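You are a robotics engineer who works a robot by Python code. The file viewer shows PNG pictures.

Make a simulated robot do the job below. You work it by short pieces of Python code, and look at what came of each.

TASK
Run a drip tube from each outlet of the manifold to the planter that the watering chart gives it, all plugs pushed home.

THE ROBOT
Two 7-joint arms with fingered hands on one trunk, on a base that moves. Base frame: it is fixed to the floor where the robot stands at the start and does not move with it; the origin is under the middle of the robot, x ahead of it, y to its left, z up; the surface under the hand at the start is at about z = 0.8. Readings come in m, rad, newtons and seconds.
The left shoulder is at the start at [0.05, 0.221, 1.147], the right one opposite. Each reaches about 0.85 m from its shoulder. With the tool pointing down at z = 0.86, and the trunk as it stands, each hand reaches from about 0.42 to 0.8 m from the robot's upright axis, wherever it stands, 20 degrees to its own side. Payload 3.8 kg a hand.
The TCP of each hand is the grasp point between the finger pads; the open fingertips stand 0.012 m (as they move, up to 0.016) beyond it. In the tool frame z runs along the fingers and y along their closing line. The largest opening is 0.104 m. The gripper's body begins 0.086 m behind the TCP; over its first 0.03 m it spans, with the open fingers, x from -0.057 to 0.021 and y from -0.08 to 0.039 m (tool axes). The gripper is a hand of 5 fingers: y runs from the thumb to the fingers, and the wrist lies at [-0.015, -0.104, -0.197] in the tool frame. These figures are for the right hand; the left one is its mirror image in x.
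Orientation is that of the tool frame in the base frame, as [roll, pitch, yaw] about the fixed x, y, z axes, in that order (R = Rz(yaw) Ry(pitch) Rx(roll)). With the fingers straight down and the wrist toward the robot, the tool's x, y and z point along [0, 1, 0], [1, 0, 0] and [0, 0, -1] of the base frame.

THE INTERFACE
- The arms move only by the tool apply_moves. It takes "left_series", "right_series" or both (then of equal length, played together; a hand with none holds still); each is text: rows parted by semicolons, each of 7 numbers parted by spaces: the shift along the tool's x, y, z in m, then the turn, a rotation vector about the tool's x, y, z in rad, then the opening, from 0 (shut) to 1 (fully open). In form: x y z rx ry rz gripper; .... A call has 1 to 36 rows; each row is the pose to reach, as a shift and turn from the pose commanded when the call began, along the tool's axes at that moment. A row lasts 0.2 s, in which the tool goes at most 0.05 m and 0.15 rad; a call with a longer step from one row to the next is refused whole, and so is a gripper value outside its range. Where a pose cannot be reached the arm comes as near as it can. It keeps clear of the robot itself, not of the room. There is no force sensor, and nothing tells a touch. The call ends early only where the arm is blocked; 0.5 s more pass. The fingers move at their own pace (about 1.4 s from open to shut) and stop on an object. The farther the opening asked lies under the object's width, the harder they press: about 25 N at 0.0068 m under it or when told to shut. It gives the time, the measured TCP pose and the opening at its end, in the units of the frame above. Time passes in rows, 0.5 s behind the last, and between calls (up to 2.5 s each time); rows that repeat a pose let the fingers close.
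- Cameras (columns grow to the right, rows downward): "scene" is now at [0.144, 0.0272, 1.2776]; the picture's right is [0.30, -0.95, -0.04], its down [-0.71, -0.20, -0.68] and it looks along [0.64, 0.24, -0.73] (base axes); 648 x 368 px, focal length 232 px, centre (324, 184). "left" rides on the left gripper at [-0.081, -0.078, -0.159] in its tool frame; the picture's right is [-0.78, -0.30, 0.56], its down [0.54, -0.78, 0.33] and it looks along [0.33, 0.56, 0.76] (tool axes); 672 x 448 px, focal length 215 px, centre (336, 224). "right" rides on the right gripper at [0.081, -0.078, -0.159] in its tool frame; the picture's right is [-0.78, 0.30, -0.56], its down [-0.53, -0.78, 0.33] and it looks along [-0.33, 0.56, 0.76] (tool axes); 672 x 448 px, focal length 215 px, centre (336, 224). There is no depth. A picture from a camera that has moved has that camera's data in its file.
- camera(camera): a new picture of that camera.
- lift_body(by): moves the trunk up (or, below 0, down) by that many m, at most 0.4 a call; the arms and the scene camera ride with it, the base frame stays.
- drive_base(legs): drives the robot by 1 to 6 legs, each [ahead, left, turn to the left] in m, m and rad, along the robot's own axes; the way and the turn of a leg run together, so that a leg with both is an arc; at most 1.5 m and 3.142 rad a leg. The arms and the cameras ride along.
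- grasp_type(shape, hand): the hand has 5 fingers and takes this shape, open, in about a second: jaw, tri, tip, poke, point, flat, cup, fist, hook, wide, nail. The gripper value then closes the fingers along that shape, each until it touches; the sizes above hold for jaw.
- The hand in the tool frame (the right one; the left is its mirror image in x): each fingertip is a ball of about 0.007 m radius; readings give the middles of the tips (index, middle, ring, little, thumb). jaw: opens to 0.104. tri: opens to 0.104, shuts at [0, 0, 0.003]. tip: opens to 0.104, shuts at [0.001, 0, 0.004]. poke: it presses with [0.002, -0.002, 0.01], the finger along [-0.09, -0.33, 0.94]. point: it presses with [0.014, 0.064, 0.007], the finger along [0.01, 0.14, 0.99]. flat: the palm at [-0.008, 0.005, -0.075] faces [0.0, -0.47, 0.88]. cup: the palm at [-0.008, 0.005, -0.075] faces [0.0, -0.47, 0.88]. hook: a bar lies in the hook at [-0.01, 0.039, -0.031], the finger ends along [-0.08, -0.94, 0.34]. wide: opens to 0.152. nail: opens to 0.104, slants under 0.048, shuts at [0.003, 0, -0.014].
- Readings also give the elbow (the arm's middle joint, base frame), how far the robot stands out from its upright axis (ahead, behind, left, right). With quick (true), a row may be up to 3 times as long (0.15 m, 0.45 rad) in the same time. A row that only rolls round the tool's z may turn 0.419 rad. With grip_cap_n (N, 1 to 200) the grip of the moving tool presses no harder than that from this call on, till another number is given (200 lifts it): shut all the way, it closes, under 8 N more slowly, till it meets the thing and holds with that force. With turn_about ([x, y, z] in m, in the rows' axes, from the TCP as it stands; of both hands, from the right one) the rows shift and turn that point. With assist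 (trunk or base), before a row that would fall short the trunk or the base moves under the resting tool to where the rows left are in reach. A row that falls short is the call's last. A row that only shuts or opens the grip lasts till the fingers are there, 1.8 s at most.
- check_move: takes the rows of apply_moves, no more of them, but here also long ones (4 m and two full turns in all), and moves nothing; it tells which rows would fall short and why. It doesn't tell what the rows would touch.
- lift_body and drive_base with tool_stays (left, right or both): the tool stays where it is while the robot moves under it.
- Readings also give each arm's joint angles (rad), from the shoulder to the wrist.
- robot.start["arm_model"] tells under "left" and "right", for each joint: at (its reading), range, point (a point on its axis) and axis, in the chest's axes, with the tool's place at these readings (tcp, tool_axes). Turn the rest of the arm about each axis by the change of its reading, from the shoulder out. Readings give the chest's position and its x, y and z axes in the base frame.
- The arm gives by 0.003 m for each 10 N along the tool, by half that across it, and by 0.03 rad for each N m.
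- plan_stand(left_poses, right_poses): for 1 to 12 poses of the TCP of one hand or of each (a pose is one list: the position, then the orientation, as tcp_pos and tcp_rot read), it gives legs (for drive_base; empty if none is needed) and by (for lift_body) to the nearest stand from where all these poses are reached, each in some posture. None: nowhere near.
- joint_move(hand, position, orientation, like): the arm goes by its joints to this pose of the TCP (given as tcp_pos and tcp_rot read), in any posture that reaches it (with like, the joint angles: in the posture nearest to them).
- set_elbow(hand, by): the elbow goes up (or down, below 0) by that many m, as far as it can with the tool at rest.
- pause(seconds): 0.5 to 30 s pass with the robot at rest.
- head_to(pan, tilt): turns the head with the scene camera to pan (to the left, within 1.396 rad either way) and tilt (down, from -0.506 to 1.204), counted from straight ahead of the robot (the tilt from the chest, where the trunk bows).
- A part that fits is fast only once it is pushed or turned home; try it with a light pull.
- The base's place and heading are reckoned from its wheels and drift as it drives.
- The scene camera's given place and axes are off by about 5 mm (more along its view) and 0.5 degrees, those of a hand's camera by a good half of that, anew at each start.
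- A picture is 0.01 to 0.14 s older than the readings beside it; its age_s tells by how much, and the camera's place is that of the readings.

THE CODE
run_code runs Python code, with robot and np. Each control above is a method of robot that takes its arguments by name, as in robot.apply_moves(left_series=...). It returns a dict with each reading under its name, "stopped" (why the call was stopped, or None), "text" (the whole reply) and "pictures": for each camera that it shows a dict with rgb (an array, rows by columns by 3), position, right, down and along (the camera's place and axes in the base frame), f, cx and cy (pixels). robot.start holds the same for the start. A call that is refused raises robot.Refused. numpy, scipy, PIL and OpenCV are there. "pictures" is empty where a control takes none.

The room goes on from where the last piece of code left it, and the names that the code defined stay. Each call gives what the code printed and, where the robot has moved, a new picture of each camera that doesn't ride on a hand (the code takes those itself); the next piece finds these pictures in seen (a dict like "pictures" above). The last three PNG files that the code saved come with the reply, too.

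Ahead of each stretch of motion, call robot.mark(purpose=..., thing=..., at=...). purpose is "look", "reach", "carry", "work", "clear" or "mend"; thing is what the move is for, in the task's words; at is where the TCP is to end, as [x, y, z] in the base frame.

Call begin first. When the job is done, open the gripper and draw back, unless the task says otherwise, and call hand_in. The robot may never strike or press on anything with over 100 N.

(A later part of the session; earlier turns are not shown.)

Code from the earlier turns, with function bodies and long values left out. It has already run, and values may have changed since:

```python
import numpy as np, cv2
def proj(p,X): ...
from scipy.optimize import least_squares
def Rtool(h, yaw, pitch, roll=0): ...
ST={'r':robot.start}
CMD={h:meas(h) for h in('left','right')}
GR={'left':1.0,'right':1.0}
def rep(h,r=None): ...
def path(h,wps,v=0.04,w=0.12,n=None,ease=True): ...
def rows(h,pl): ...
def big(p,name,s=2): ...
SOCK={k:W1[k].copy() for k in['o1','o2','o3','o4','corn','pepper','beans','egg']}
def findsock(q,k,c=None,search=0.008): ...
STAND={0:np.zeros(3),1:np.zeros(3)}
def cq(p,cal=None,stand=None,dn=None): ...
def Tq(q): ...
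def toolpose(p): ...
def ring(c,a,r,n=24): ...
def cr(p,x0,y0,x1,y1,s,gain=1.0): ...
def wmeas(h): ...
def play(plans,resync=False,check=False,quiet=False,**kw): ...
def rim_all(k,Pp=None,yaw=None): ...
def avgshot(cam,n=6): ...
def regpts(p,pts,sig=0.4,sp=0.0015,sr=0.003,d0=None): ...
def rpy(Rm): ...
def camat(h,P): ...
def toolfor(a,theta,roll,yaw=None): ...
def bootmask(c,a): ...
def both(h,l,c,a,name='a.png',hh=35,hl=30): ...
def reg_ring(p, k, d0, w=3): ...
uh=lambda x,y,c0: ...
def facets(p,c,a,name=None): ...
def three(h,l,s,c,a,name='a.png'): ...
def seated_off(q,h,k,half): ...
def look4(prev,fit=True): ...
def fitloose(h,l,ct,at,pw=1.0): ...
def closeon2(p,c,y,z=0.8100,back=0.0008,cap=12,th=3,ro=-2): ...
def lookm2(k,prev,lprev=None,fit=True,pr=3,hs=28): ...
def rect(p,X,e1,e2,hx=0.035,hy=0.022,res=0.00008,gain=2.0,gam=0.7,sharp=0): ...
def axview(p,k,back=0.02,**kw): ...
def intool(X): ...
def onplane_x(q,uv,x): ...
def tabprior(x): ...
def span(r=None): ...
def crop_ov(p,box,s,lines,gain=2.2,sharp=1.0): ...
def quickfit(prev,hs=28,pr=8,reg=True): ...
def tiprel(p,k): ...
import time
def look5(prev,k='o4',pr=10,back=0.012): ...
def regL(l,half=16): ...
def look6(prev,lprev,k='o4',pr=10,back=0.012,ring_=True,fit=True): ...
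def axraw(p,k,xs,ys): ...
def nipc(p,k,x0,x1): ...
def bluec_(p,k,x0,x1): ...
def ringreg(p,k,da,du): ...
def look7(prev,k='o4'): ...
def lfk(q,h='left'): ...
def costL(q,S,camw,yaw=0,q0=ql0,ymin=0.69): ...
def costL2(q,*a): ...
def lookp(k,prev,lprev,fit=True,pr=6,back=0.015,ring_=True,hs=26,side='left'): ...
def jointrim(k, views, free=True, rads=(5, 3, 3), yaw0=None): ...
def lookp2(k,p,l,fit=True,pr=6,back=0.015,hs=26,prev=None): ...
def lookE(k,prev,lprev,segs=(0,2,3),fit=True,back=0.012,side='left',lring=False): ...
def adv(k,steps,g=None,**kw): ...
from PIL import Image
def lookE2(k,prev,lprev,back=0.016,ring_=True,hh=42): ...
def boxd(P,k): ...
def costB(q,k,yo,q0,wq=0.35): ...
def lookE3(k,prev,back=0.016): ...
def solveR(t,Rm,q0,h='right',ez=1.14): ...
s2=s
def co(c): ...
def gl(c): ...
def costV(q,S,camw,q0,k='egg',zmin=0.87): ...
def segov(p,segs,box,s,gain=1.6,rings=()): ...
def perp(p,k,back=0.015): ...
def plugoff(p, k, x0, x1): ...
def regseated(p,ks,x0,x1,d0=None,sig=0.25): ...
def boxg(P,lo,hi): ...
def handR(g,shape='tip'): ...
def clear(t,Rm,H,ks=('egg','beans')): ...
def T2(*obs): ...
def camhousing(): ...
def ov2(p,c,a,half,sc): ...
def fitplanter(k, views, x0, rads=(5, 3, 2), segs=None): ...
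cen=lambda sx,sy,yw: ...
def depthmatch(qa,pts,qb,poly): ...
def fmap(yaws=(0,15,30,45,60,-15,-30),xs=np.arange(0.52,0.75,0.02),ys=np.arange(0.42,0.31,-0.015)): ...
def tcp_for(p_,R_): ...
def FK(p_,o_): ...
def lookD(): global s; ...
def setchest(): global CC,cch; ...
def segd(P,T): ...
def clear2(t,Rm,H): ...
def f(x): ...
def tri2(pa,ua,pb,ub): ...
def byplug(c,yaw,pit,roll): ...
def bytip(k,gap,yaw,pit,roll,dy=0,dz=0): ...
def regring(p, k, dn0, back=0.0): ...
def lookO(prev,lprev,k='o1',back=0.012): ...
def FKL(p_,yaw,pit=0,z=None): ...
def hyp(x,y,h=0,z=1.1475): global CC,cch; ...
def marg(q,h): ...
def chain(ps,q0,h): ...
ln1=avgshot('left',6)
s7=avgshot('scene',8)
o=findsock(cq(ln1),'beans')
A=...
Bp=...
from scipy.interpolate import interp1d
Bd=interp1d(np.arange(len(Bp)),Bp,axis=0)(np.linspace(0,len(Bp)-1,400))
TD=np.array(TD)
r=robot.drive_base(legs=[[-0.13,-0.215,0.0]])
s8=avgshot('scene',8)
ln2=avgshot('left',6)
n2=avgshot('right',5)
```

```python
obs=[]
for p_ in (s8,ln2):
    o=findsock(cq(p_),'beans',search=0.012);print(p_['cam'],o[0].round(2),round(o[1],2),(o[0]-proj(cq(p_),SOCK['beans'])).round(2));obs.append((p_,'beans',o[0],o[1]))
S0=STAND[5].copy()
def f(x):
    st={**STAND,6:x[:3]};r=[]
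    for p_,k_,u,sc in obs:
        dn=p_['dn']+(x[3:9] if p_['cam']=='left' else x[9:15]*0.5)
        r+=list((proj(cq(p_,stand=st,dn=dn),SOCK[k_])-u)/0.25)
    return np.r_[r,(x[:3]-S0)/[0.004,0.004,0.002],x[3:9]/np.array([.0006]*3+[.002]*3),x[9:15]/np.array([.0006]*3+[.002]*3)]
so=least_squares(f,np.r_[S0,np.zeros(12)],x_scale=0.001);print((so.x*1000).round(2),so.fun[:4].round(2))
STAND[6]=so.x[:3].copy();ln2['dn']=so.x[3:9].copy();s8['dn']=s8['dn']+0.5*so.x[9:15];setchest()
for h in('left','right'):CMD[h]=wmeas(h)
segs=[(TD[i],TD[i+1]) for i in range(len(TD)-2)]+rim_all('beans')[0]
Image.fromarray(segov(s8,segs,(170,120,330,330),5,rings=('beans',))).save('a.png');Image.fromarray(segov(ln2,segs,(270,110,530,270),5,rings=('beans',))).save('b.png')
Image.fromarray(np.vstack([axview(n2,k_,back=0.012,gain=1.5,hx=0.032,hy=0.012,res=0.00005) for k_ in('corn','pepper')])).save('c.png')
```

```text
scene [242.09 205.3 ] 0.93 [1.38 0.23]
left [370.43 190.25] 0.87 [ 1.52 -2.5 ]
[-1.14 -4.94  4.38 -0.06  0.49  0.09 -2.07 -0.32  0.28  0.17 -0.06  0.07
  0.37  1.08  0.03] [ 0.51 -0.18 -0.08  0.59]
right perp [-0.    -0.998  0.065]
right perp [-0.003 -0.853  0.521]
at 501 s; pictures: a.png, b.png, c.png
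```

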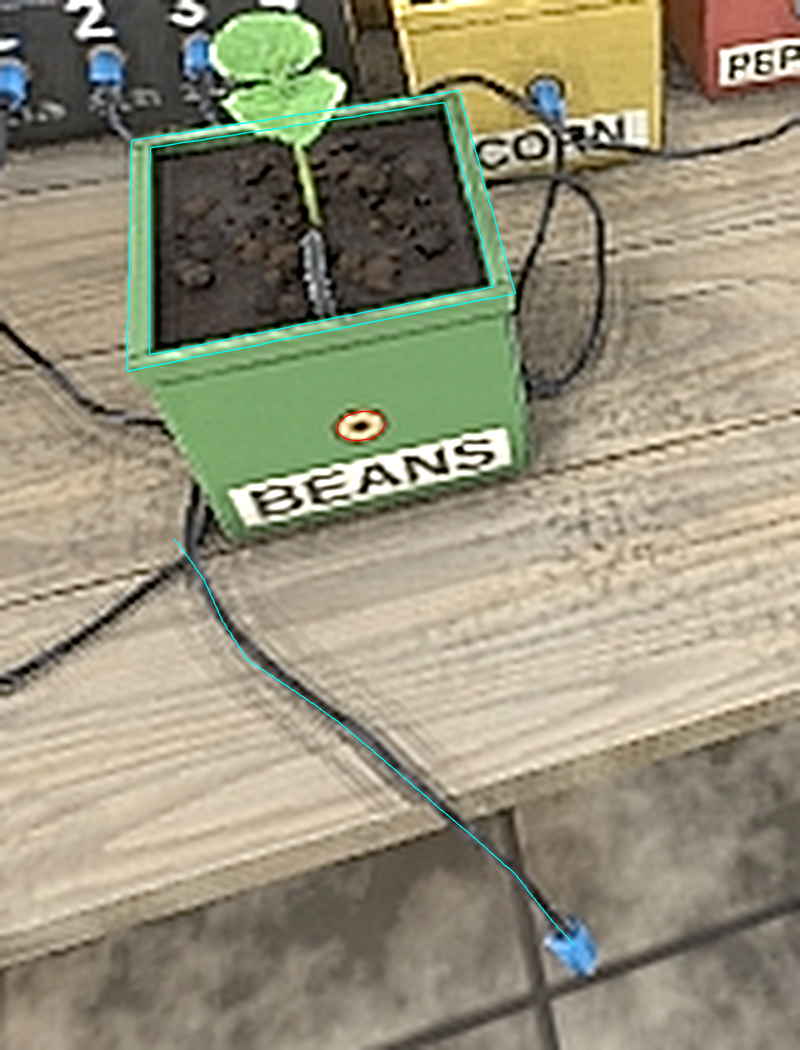

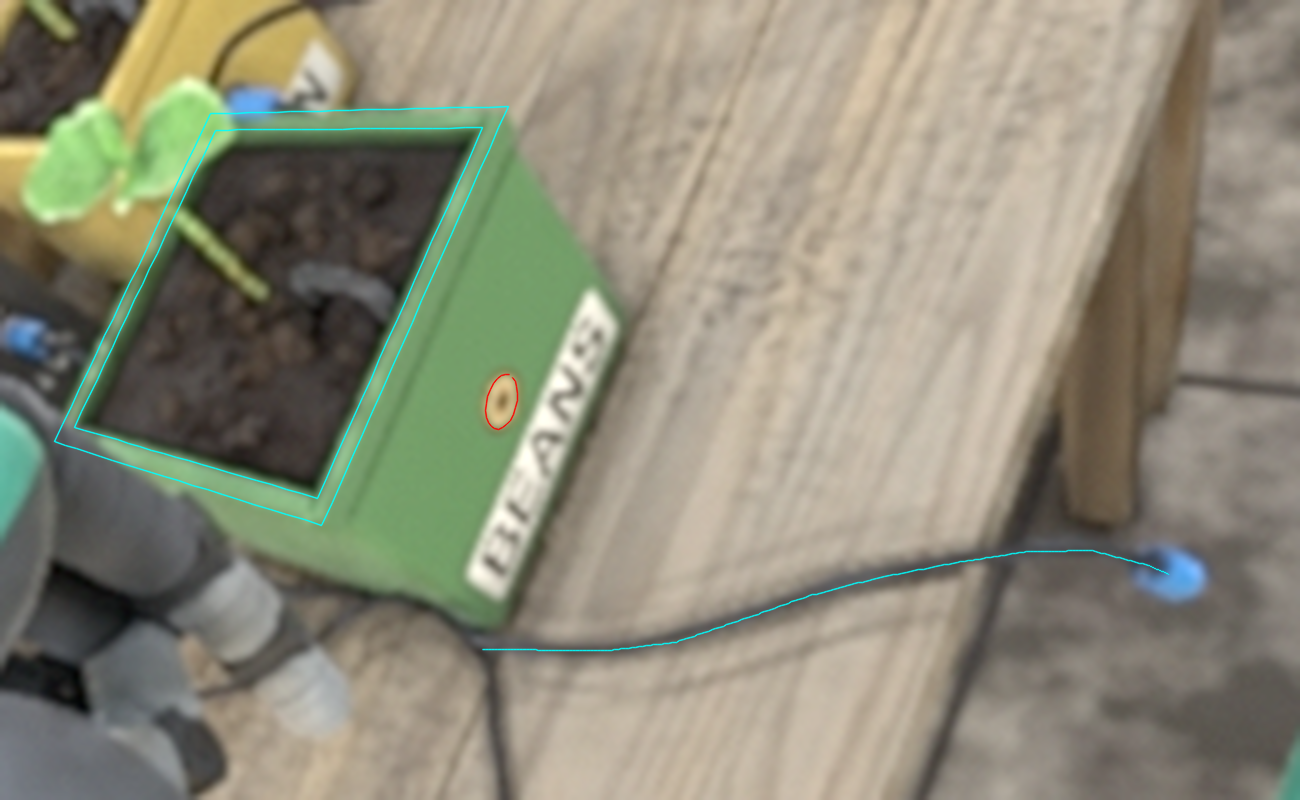

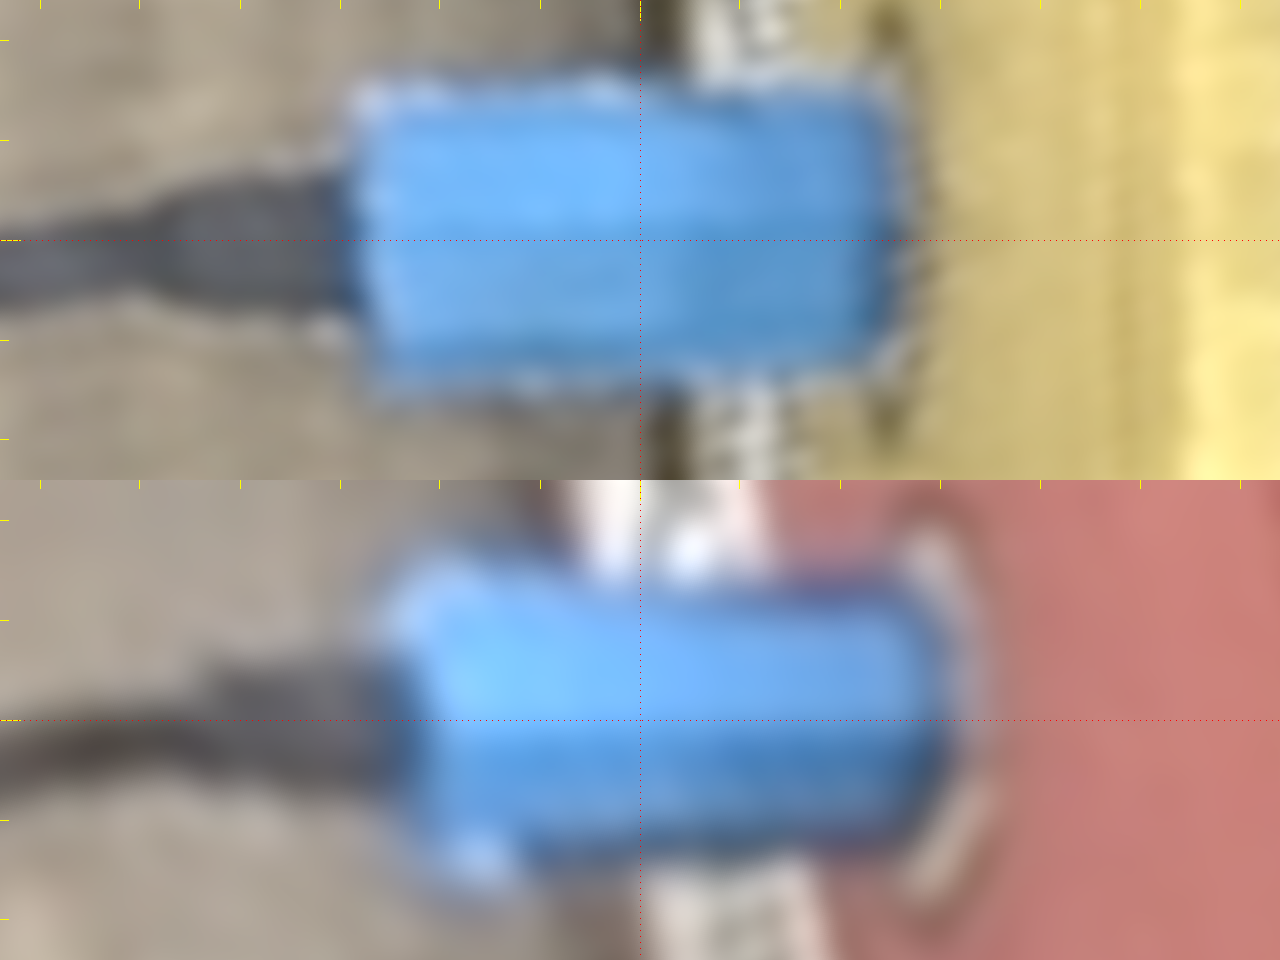

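```python
def handL(g,shape='tip'):
    H=handR(g,shape).copy();H[:,0]*=-1;return H
c0=FKL((0.354,0.2445),-132,0,z=0.8098)
pL=path('left',[(np.array([0.358,0.275,0.92]),c0[1],0.3),(c0[0]+[0,0.001,0.035],c0[1],0.28),(c0[0],c0[1],0.16)],v=0.032)
print(len(pL),[clear(p_,R_,handL(g_))['beans'] for p_,R_,g_ in pL])
WP=[FKL((0.347,0.228),-128,0,z=0.862),FKL((0.345,0.18),-122,0,z=0.898),FKL((0.372,0.125),-110,0,z=0.898),FKL((0.395,0.098),-95,0,z=0.885)]
sv=CMD['left'];gv=GR['left'];CMD['left']=c0;GR['left']=0.0
pL2=path('left',WP,v=0.022);CMD['left']=sv;GR['left']=gv
print(len(pL2),[clear(p_,R_,handL(g_))['beans'] for p_,R_,g_ in pL2])
print(robot.check_move(left_series=rows('left',pL+pL2))['text'][:500])
```

```text
10 [(110, 0), (97, 0), (85, 0), (79, 0), (74, 2), (62, 12), (50, 12), (47, 12), (47, 12), (47, 12)]
13 [(48, 12), (51, 12), (54, 12), (59, 12), (67, 12), (74, 12), (77, 12), (72, 12), (65, 12), (60, 10), (53, 12), (46, 12), (43, 12)]
every row is in reach
left fingertips at the last pose, as now bent (base frame): [[0.417, 0.099, 0.885], [0.394, 0.111, 0.937], [0.393, 0.127, 0.945], [0.392, 0.14, 0.952], [0.376, 0.104, 0.887]]
at 501 s; pictures: scene
```

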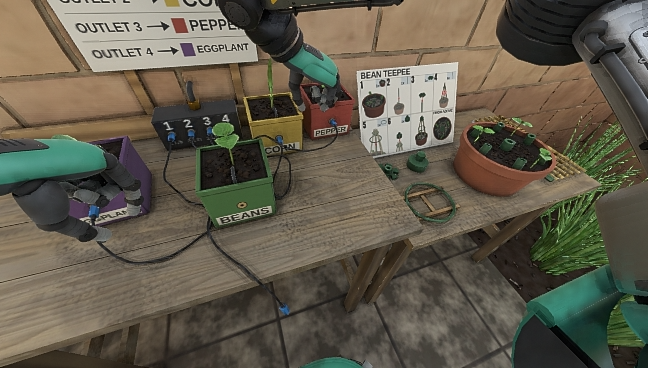

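```python
robot.mark(purpose='mend',thing='last tube, to lift its hanging end back over the table',at=c0[0].tolist())
play({'left':pL+[(c0[0],c0[1],0.0)]},grip_cap_n=8)
time.sleep(3)
ln3=avgshot('left',2);ln3=avgshot('left',6);ln3['dn']=np.zeros(6);big(ln3,'b.png')
s9=avgshot('scene',6);s9['dn']=s8['dn'].copy();Image.fromarray(cr(s9,170,180,330,330,7,1.5)).save('a.png')
```

```text
left 11 rows; err mm [-1.4  0.9  0.1] deg [0.27 0.13 0.09]
left t 504.9 stopped None pos [0.3556 0.249  0.8139] gap 0.0 elbow [0.2328, 0.6395, 1.1051] q [1.578, 0.897, -1.888, 2.311, -2.468, 0.901, -2.152]
   tips [[-0.0004, 0.0052, 0.0056], [0.0093, -0.0034, -0.0472], [0.0256, -0.0072, -0.0561], [0.036, -0.0077, -0.0621], [0.0004, -0.0057, 0.0042]] chest [-0.0088, 0.2095, 1.1472] base [-0.0152, 0.2108, -0.006]
at 505 s; pictures: scene, b.png, a.png
```

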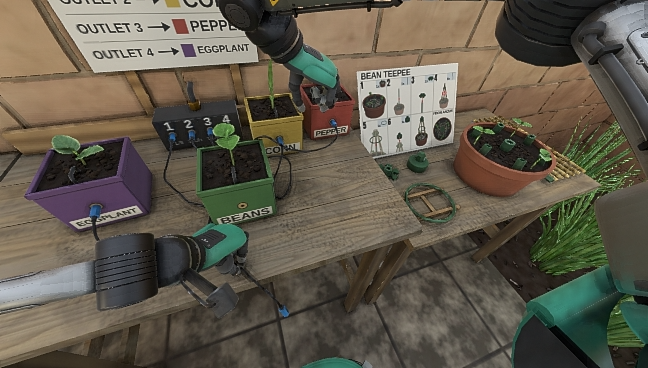

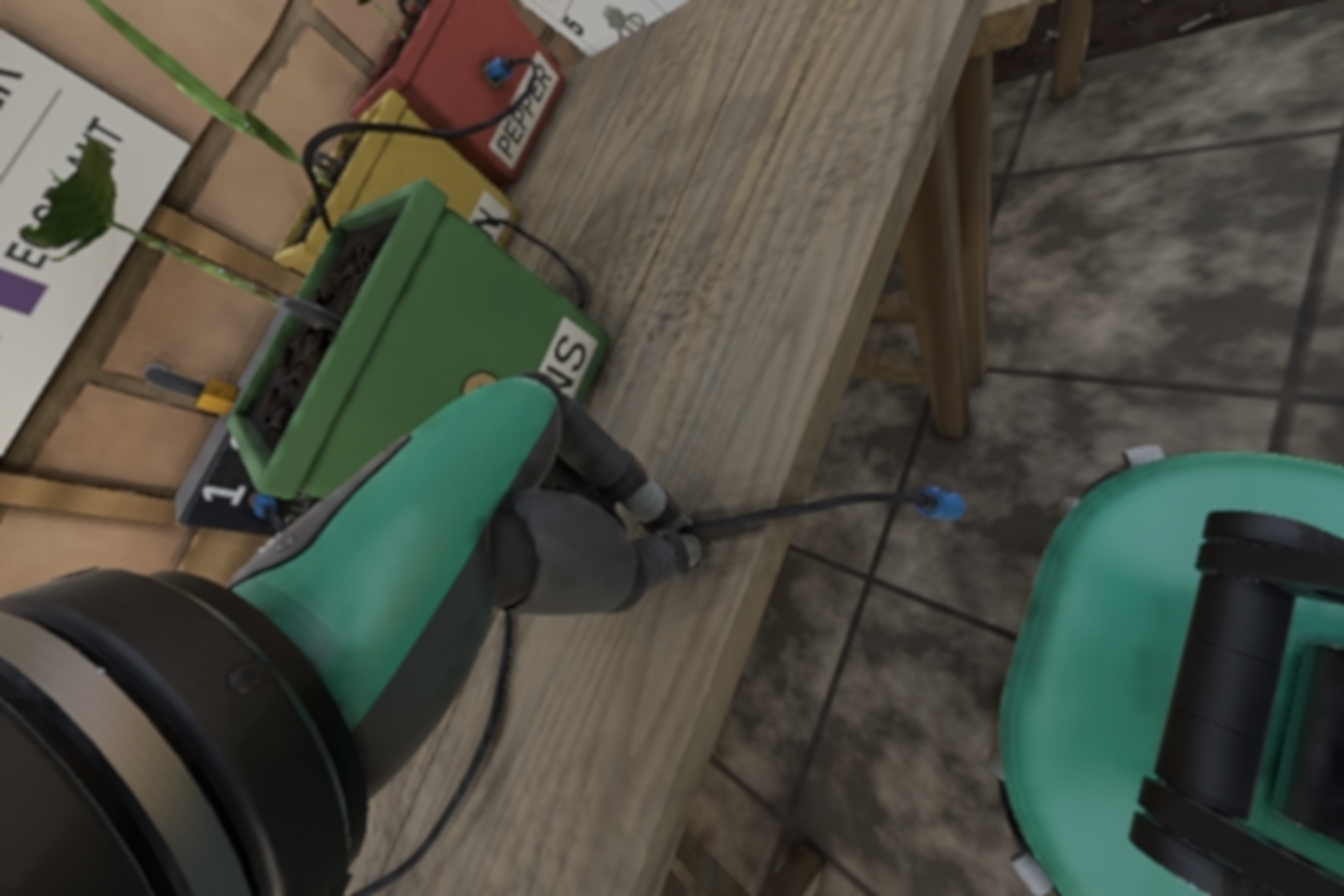

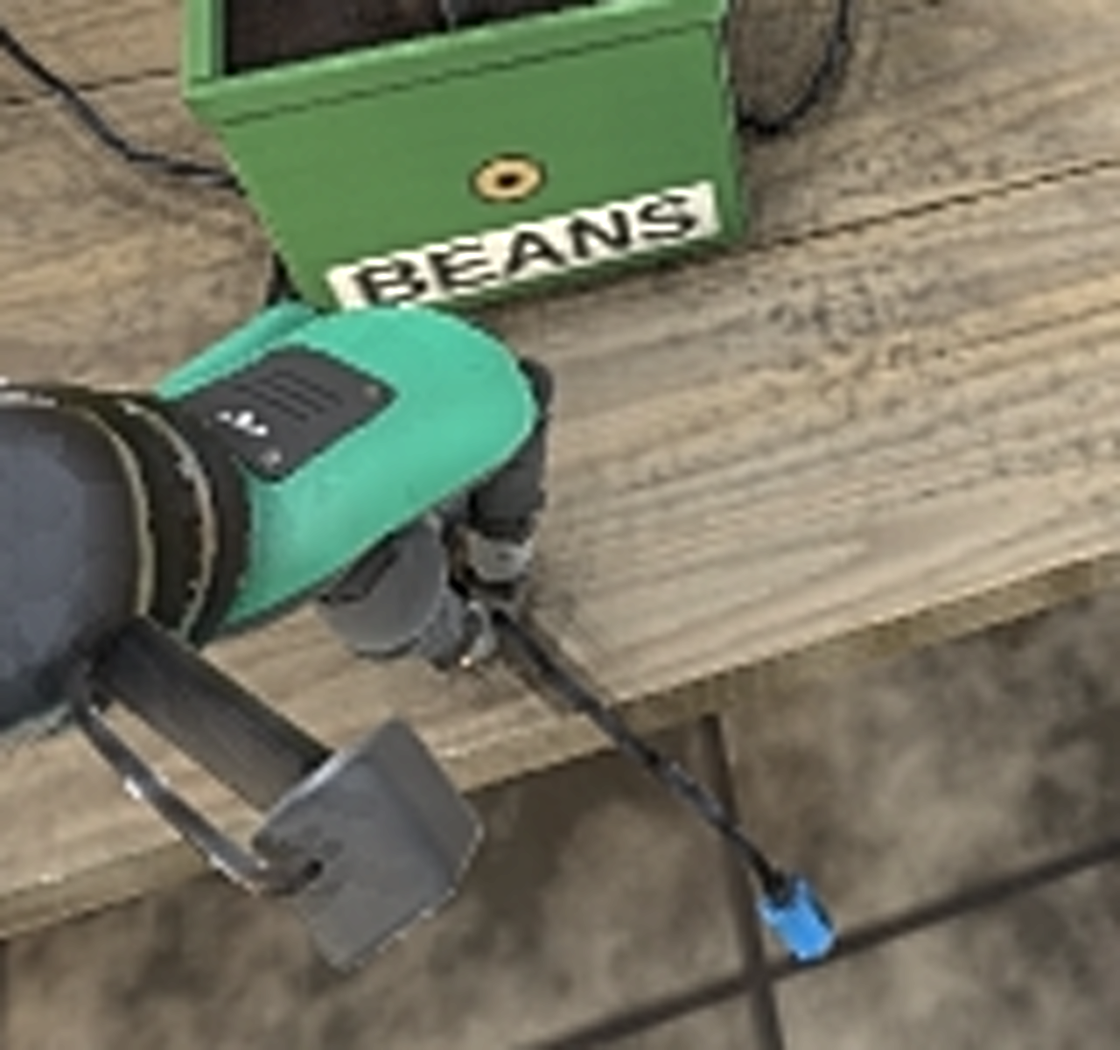

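```python
t,Rm=toolpose(ln3);tp=np.array(ST['r']['left_fingertips']);ims=[]
for p_,box,s_ in((ln3,(300,230,380,300),9),(s9,(222,250,262,285),18)):
    v=cq(p_)['position']-t;v/=np.linalg.norm(v)
    ims.append(np.hstack([cr(p_,*box,s_,2.2),crop_ov(p_,box,s_,[(ring(t+Rm@tp[i],v,0.007),(0,255,0)) for i in(0,4)]+[(np.linspace(TD[3],TD[7],20),(0,255,255))],gain=2.2,sharp=0.5)]))
Image.fromarray(np.vstack(ims)).save('a.png');print(t,[(t+Rm@tp[i]).round(4) for i in(0,4)])
```

```text
[0.35454873 0.24401023 0.81230417] [array([0.3581, 0.2403, 0.8066]), array([0.3505, 0.2481, 0.8082])]
at 505 s; pictures: a.png
```

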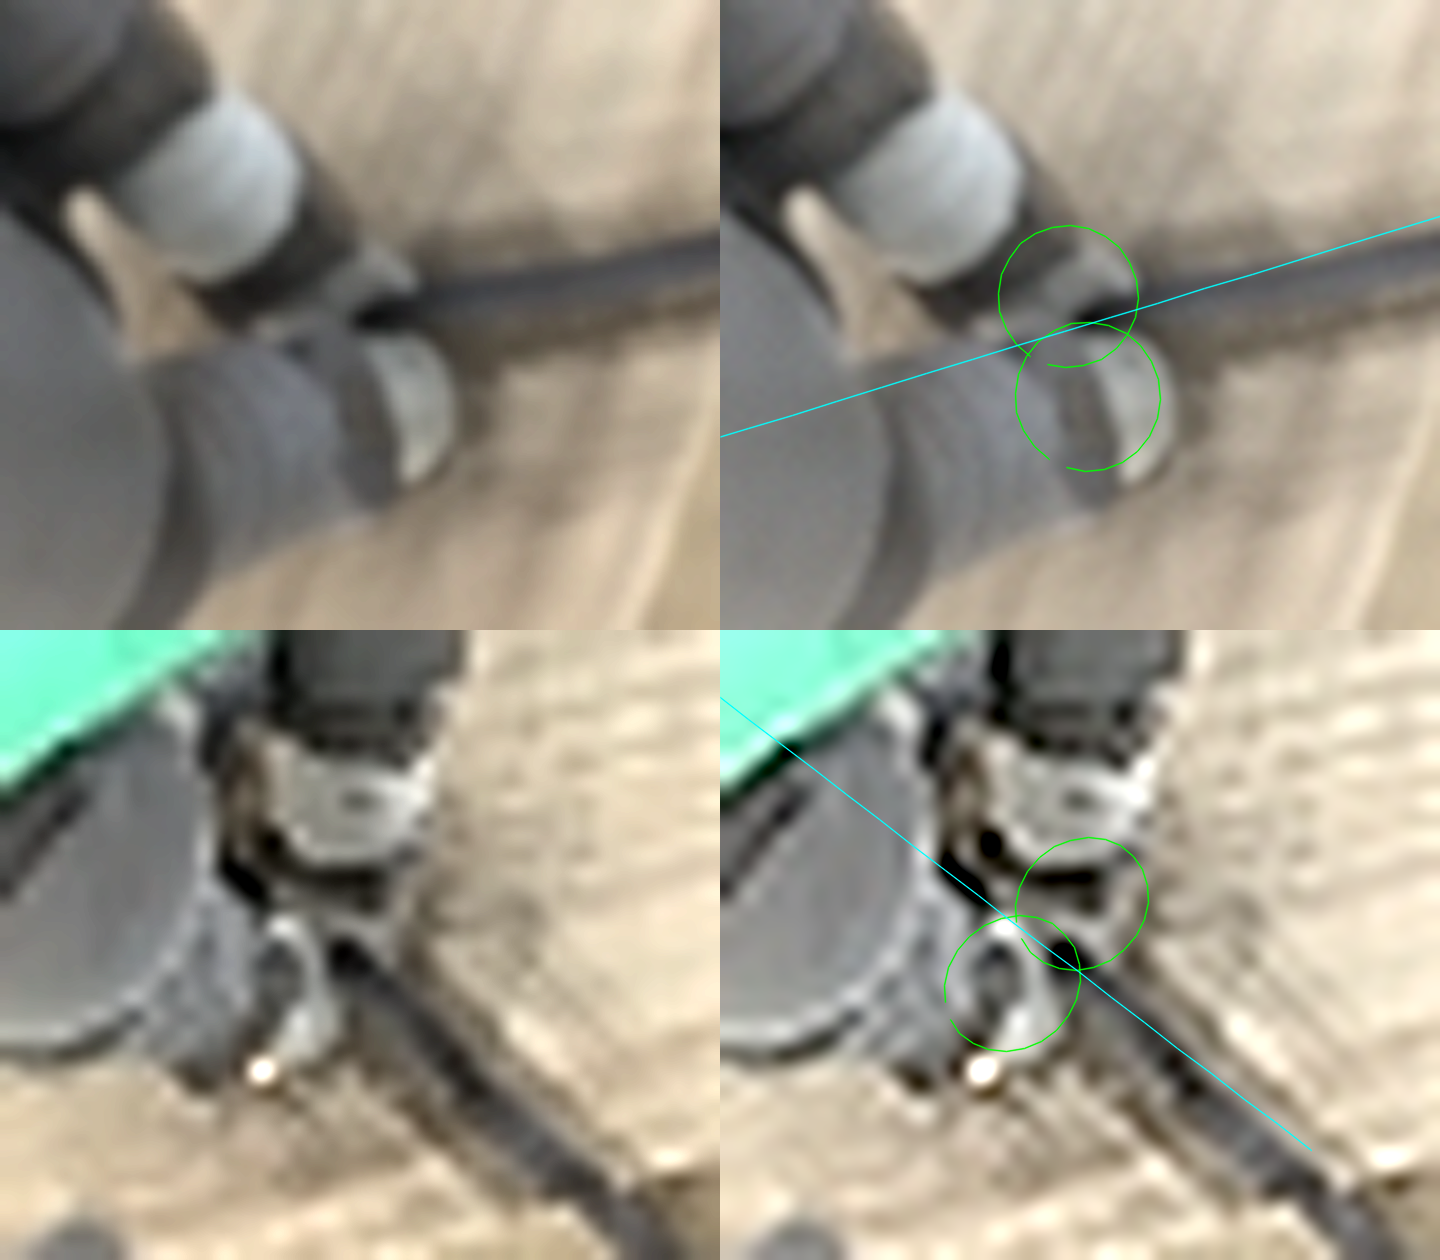

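```python
robot.mark(purpose='mend',thing='last tube, lift its hanging end back over the table',at=WP[-1][0].tolist())
play({'left':path('left',[FKL((0.351,0.238),-130,0,z=0.838)],v=0.015)})
time.sleep(3)
ln4=avgshot('left',2);ln4=avgshot('left',6);ln4['dn']=np.zeros(6)
s10=avgshot('scene',6);s10['dn']=s8['dn'].copy();Image.fromarray(cr(s10,170,180,330,330,7,1.5)).save('a.png');Image.fromarray(cr(ln4,280,210,500,330,6,2.0)).save('b.png')
```

```text
left 2 rows; err mm [-1.4 -1.5 -0.9] deg [ 0.08 -0.08 -0.07]
left t 506.4 stopped None pos [0.3526 0.2402 0.8411] gap 0.0 elbow [0.2383, 0.6363, 1.1117] q [1.616, 0.881, -1.841, 2.356, -2.417, 0.981, -2.107]
   tips [[-0.0021, 0.004, 0.0037], [0.0093, -0.0015, -0.0586], [0.0247, -0.0046, -0.0669], [0.037, -0.0048, -0.0701], [0.0004, -0.0057, 0.0042]] chest [-0.0088, 0.2095, 1.1472] base [-0.0152, 0.2108, -0.006]
at 509 s; pictures: scene, a.png, b.png
```

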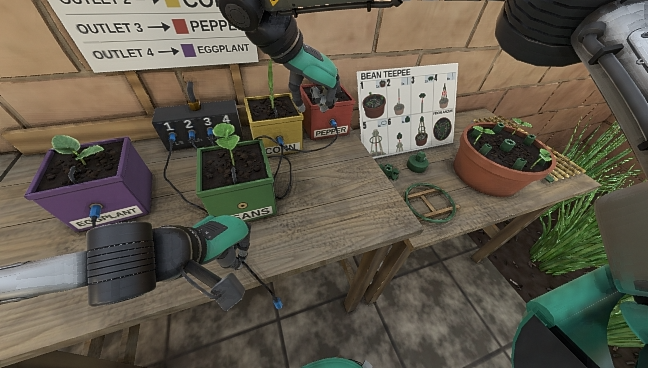

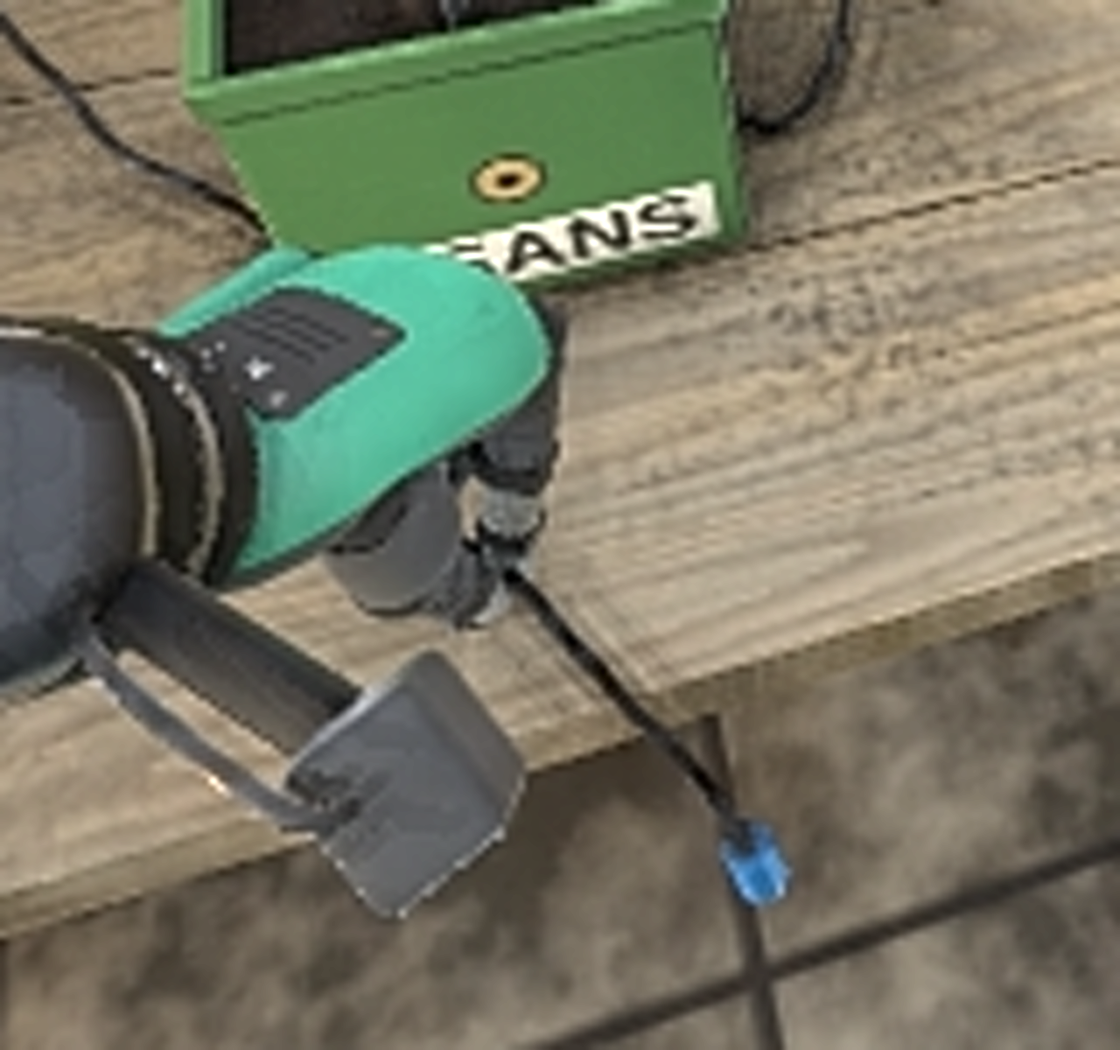

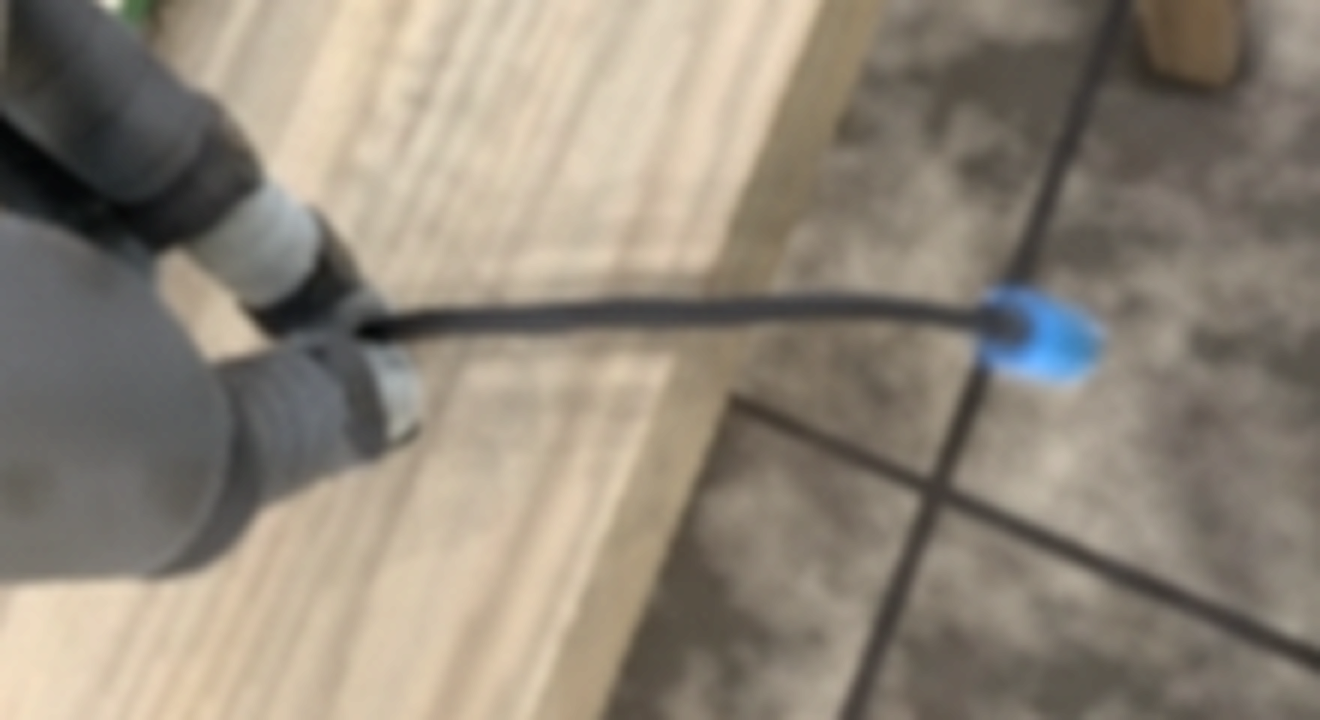

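```python
print(tri2(s10,np.array([757,868])/7+[170,180],ln4,np.array([1045,338])/6+[280,210]),tri2(s10,np.array([745,838])/7+[170,180],ln4,np.array([1012,327])/6+[280,210]))
t,Rm=toolpose(ln4);print(t.round(4))
WP=[FKL((0.346,0.235),-127,0,z=0.90),FKL((0.352,0.228),-112,0,z=0.965),FKL((0.378,0.215),-72,0,z=0.972)]
pL=path('left',WP,v=0.024,w=0.13);print(len(pL),[clear(p_,R_,handL(0))['beans'] for p_,R_,g_ in pL])
HR=CMD['right'][0]+handR(0.3,'tri')[:,:3]@CMD['right'][1].T
print([round(float(np.linalg.norm((p_+handL(0)[:,:3]@R_.T)[:,None]-HR[None],axis=2).min()),3) for p_,R_,g_ in pL])
qr=np.array(ST['r']['right_joint angles']);_,_,jr=lfk(qr,'right');FA=np.array([jr[3]+(jr[5]-jr[3])*w for w in np.linspace(0,1,10)])
print([round(float(np.linalg.norm((p_+handL(0)[:,:3]@R_.T)[:,None]-FA[None],axis=2).min()),3) for p_,R_,g_ in pL])
print(robot.check_move(left_series=rows('left',pL))['text'][:500])
```

```text
(array([0.285, 0.188, 0.74 ]), 0.0007) (array([0.288, 0.19 , 0.758]), 0.0012)
[0.3519 0.2356 0.8409]
13 [(52, 12), (56, 12), (67, 12), (82, 12), (93, 2), (100, 2), (99, 2), (96, 2), (93, 2), (90, 2), (87, 2), (83, 0), (81, 0)]
[0.259, 0.252, 0.237, 0.221, 0.202, 0.188, 0.182, 0.178, 0.175, 0.172, 0.17, 0.168, 0.168]
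[0.32, 0.306, 0.287, 0.267, 0.241, 0.221, 0.214, 0.21, 0.197, 0.178, 0.159, 0.146, 0.14]
every row is in reach
left fingertips at the last pose, as now bent (base frame): [[0.385, 0.219, 0.972], [0.376, 0.227, 1.035], [0.369, 0.242, 1.041], [0.365, 0.253, 1.046], [0.374, 0.217, 0.973]]
at 509 s; pictures: scene
```

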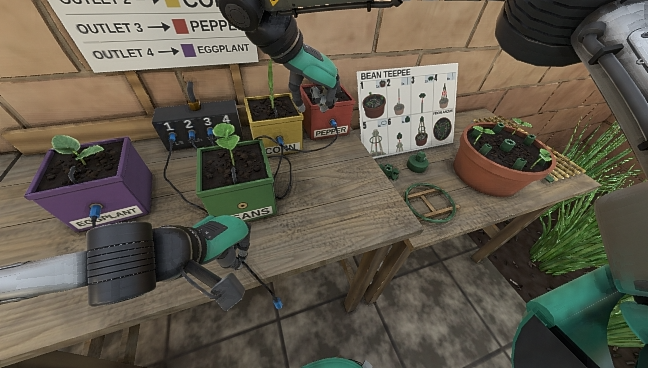

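```python
WP=[FKL((0.348,0.235),-127,0,z=0.90),FKL((0.354,0.23),-114,0,z=0.952),FKL((0.374,0.215),-72,0,z=0.96)]
pL=path('left',WP,v=0.024,w=0.12)
play({'left':pL},check=True)
time.sleep(3.5)
ln5=avgshot('left',2);ln5=avgshot('left',6);ln5['dn']=np.zeros(6);big(ln5,'b.png')
s11=avgshot('scene',6);s11['dn']=s8['dn'].copy();Image.fromarray(cr(s11,150,120,350,330,5,1.5)).save('a.png')
```

```text
left 13 rows; err mm [-1.   1.4  2.6] deg [-0.29  0.14 -0.26]
left t 512.4 stopped None pos [0.3753 0.2205 0.9666] gap 0.0 elbow [0.3033, 0.5311, 1.1951] q [1.929, 0.457, -1.648, 2.222, -1.979, 1.766, -1.11]
   tips [[-0.0021, 0.004, 0.0037], [0.0093, -0.0015, -0.0586], [0.0249, -0.0045, -0.0641], [0.037, -0.0048, -0.0701], [0.0004, -0.0057, 0.0042]] chest [-0.0068, 0.2096, 1.1441] base [-0.0152, 0.2109, -0.006]
at 513 s; pictures: scene, b.png, a.png
```

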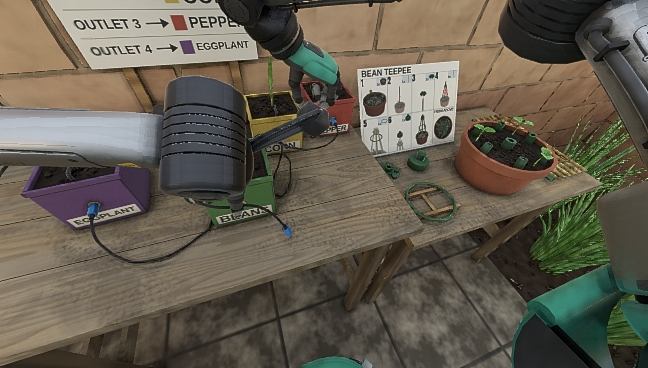

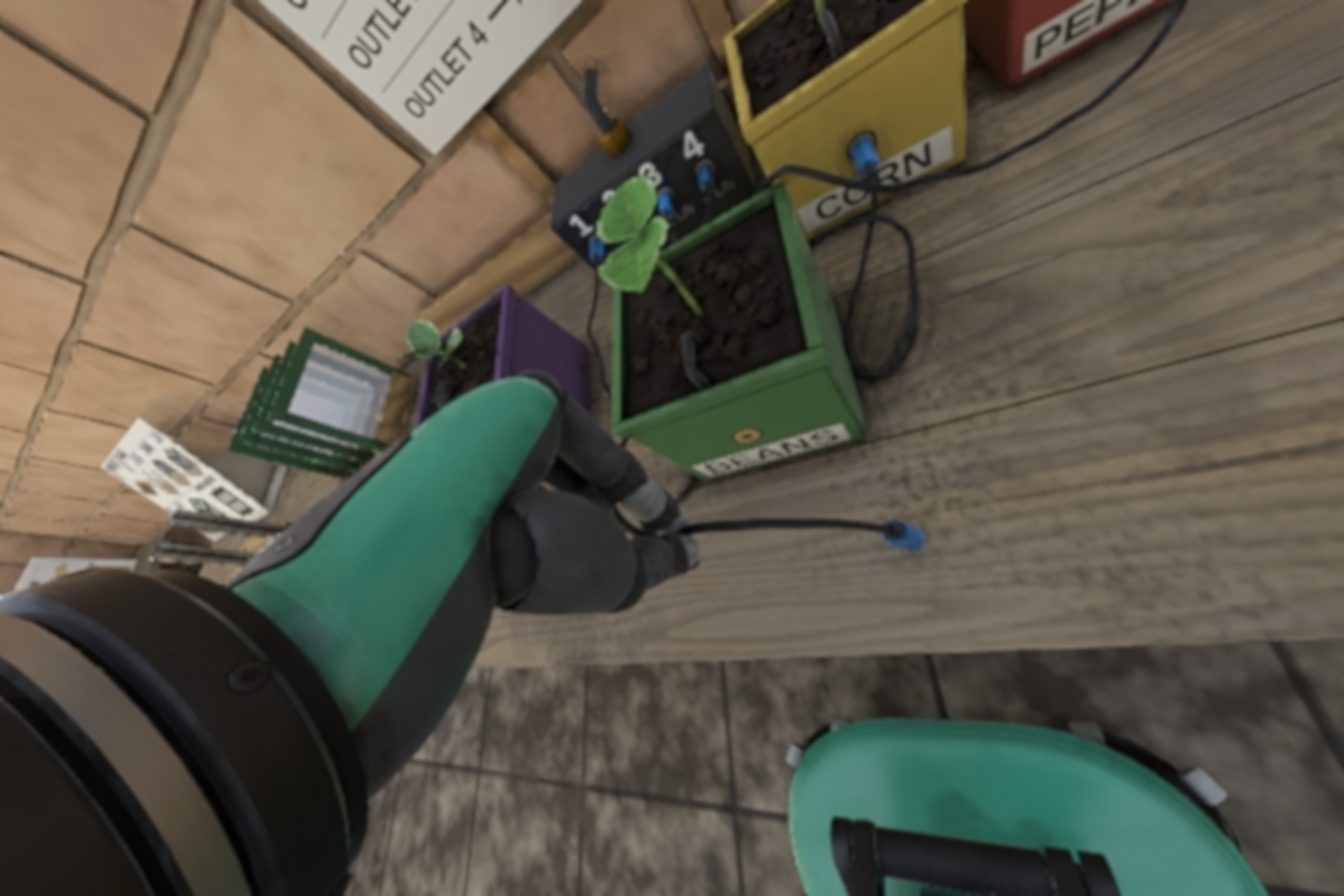

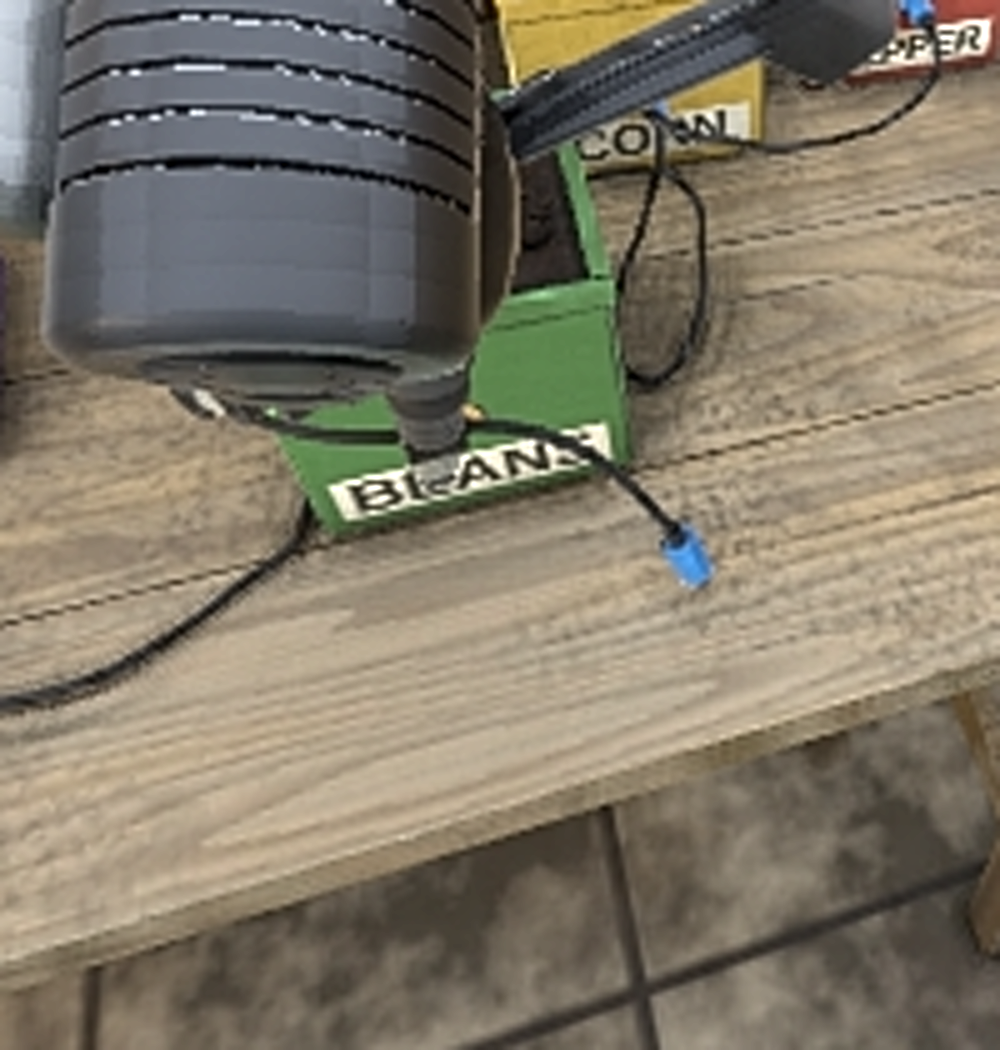

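```python
o=findsock(cq(ln5),'beans');print(o[0]-proj(cq(ln5),SOCK['beans']),o[1]);regpts(ln5,[(SOCK['beans'],o[0])],sig=0.3,sp=0.0006,sr=0.002)
Image.fromarray(cr(ln5,300,230,480,300,7,2.0)).save('b.png');Image.fromarray(cr(s11,220,190,310,250,12,1.5)).save('a.png')
print(tri2(s11,np.array([688,558])/5+[150,120],ln5,np.array([905,536])/2),tri2(s11,np.array([678,537])/5+[150,120],ln5,np.array([893,531])/2))
print(toolpose(ln5)[0])
```

```text
[ 1.29124497 -0.226796  ] 0.8411248326301575
dn [-0.7  0.1  0.1 -0.4 -2.4  0. ] [-0.25  0.04]
(array([0.382, 0.139, 0.841]), 0.0014) (array([0.382, 0.142, 0.859]), 0.0006)
[0.37399262 0.21661763 0.96555707]
at 513 s; pictures: b.png, a.png
```

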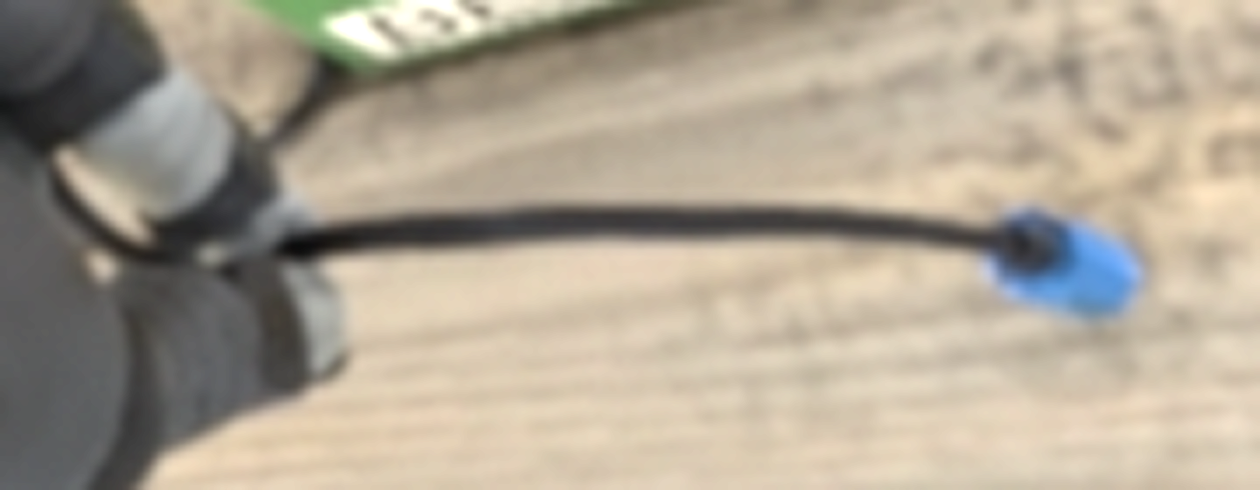

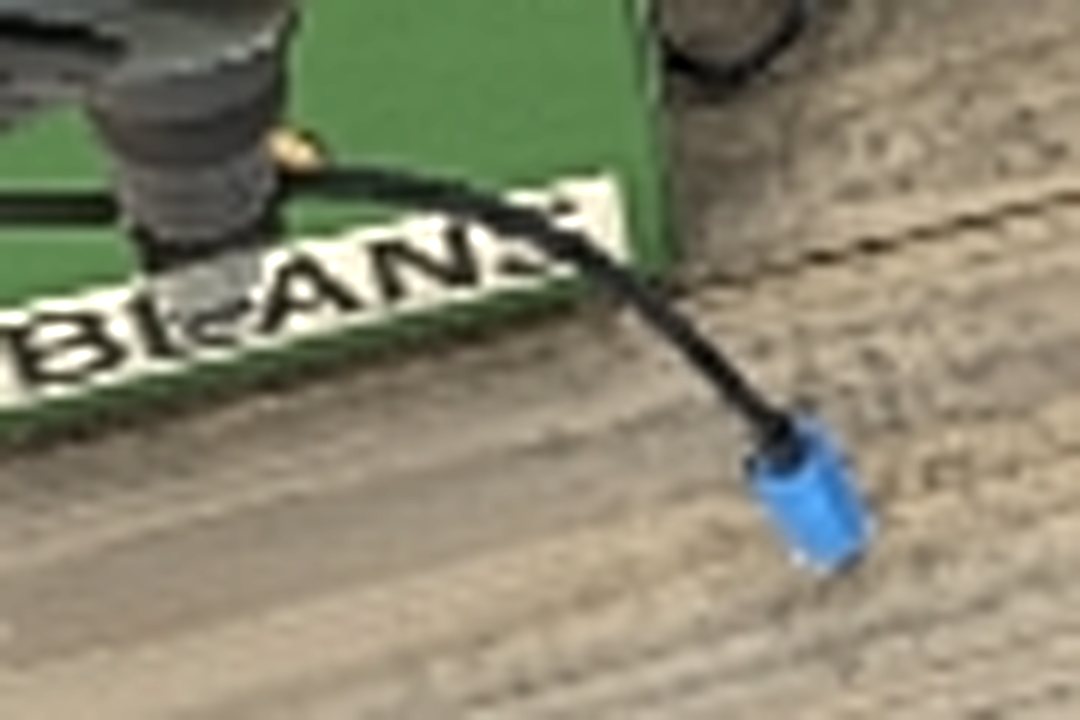

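```python
H3o=handR(0.24,'tri')
for yaw in(-80,-65,-50,-35,-20):
    R_=Rtool('right',yaw,3,-2);print(yaw)
    for y in(0.16,0.13,0.10,0.07):
        print('  y',y,[clear(np.array([x,y,0.81]),R_,H3o,ks=('beans',))['beans'][0] for x in(0.35,0.365,0.38,0.395,0.41,0.425)])
```

```text
-80
  y 0.16 [8, -2, -8, -16, -27, -28]
  y 0.13 [8, -2, -8, -16, -20, -20]
  y 0.1 [9, -1, -7, -11, -14, -15]
  y 0.07 [22, 14, 10, 10, 3, 1]
-65
  y 0.16 [17, 6, -4, -10, -25, -27]
  y 0.13 [17, 6, -4, -10, -25, -27]
  y 0.1 [17, 6, -4, -9, -16, -17]
  y 0.07 [21, 10, 2, -2, -3, -3]
-50
  y 0.16 [32, 18, 6, -3, -15, -27]
  y 0.13 [32, 18, 6, -3, -15, -27]
  y 0.1 [32, 18, 6, -3, -15, -19]
  y 0.07 [32, 19, 7, -3, -8, -8]
-35
  y 0.16 [34, 34, 22, 10, -2, -17]
  y 0.13 [34, 34, 22, 10, -2, -17]
  y 0.1 [36, 36, 22, 10, -2, -17]
  y 0.07 [48, 36, 22, 10, -1, -7]
-20
  y 0.16 [34, 34, 34, 28, 13, -2]
  y 0.13 [34, 34, 34, 28, 13, -2]
  y 0.1 [34, 34, 34, 28, 13, -2]
  y 0.07 [36, 36, 36, 28, 15, 3]
at 513 s; pictures: none, as the robot has not moved
```

```python
WP=[FKL((0.392,0.197,),-72,0,z=0.943),FKL((0.372,0.222),-72,0,z=0.908),FKL((0.351,0.243),-72,0,z=0.865),FKL((0.346,0.25),-72,0,z=0.822)]
pL=path('left',WP,v=0.02);print(len(pL),[clear(p_,R_,handL(0))['beans'][0] for p_,R_,g_ in pL])
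robot.mark(purpose='mend',thing='last tube, lay its end on the table',at=WP[-1][0].tolist())
play({'left':pL},check=True)
time.sleep(3.5)
ln6=avgshot('left',2);ln6=avgshot('left',6);ln6['dn']=np.zeros(6);big(ln6,'b.png')
s12=avgshot('scene',6);s12['dn']=s8['dn'].copy();Image.fromarray(cr(s12,150,120,350,330,5,1.5)).save('a.png')
```

```text
11 [70, 57, 49, 49, 49, 52, 58, 61, 64, 65, 65]
left 11 rows; err mm [0.4 1.  0. ] deg [-0.12  0.01  0.02]
left t 515.9 stopped None pos [0.3489 0.2552 0.826 ] gap 0.0 elbow [0.301, 0.5453, 1.1323] q [1.737, 0.497, -1.984, 2.299, -2.358, 1.637, -0.92]
   tips [[-0.0021, 0.004, 0.0037], [0.0093, -0.0015, -0.0586], [0.0249, -0.0045, -0.0641], [0.037, -0.0048, -0.0701], [0.0004, -0.0057, 0.0042]] chest [-0.0064, 0.2097, 1.145] base [-0.0152, 0.2108, -0.006]
at 516 s; pictures: scene, b.png, a.png
```

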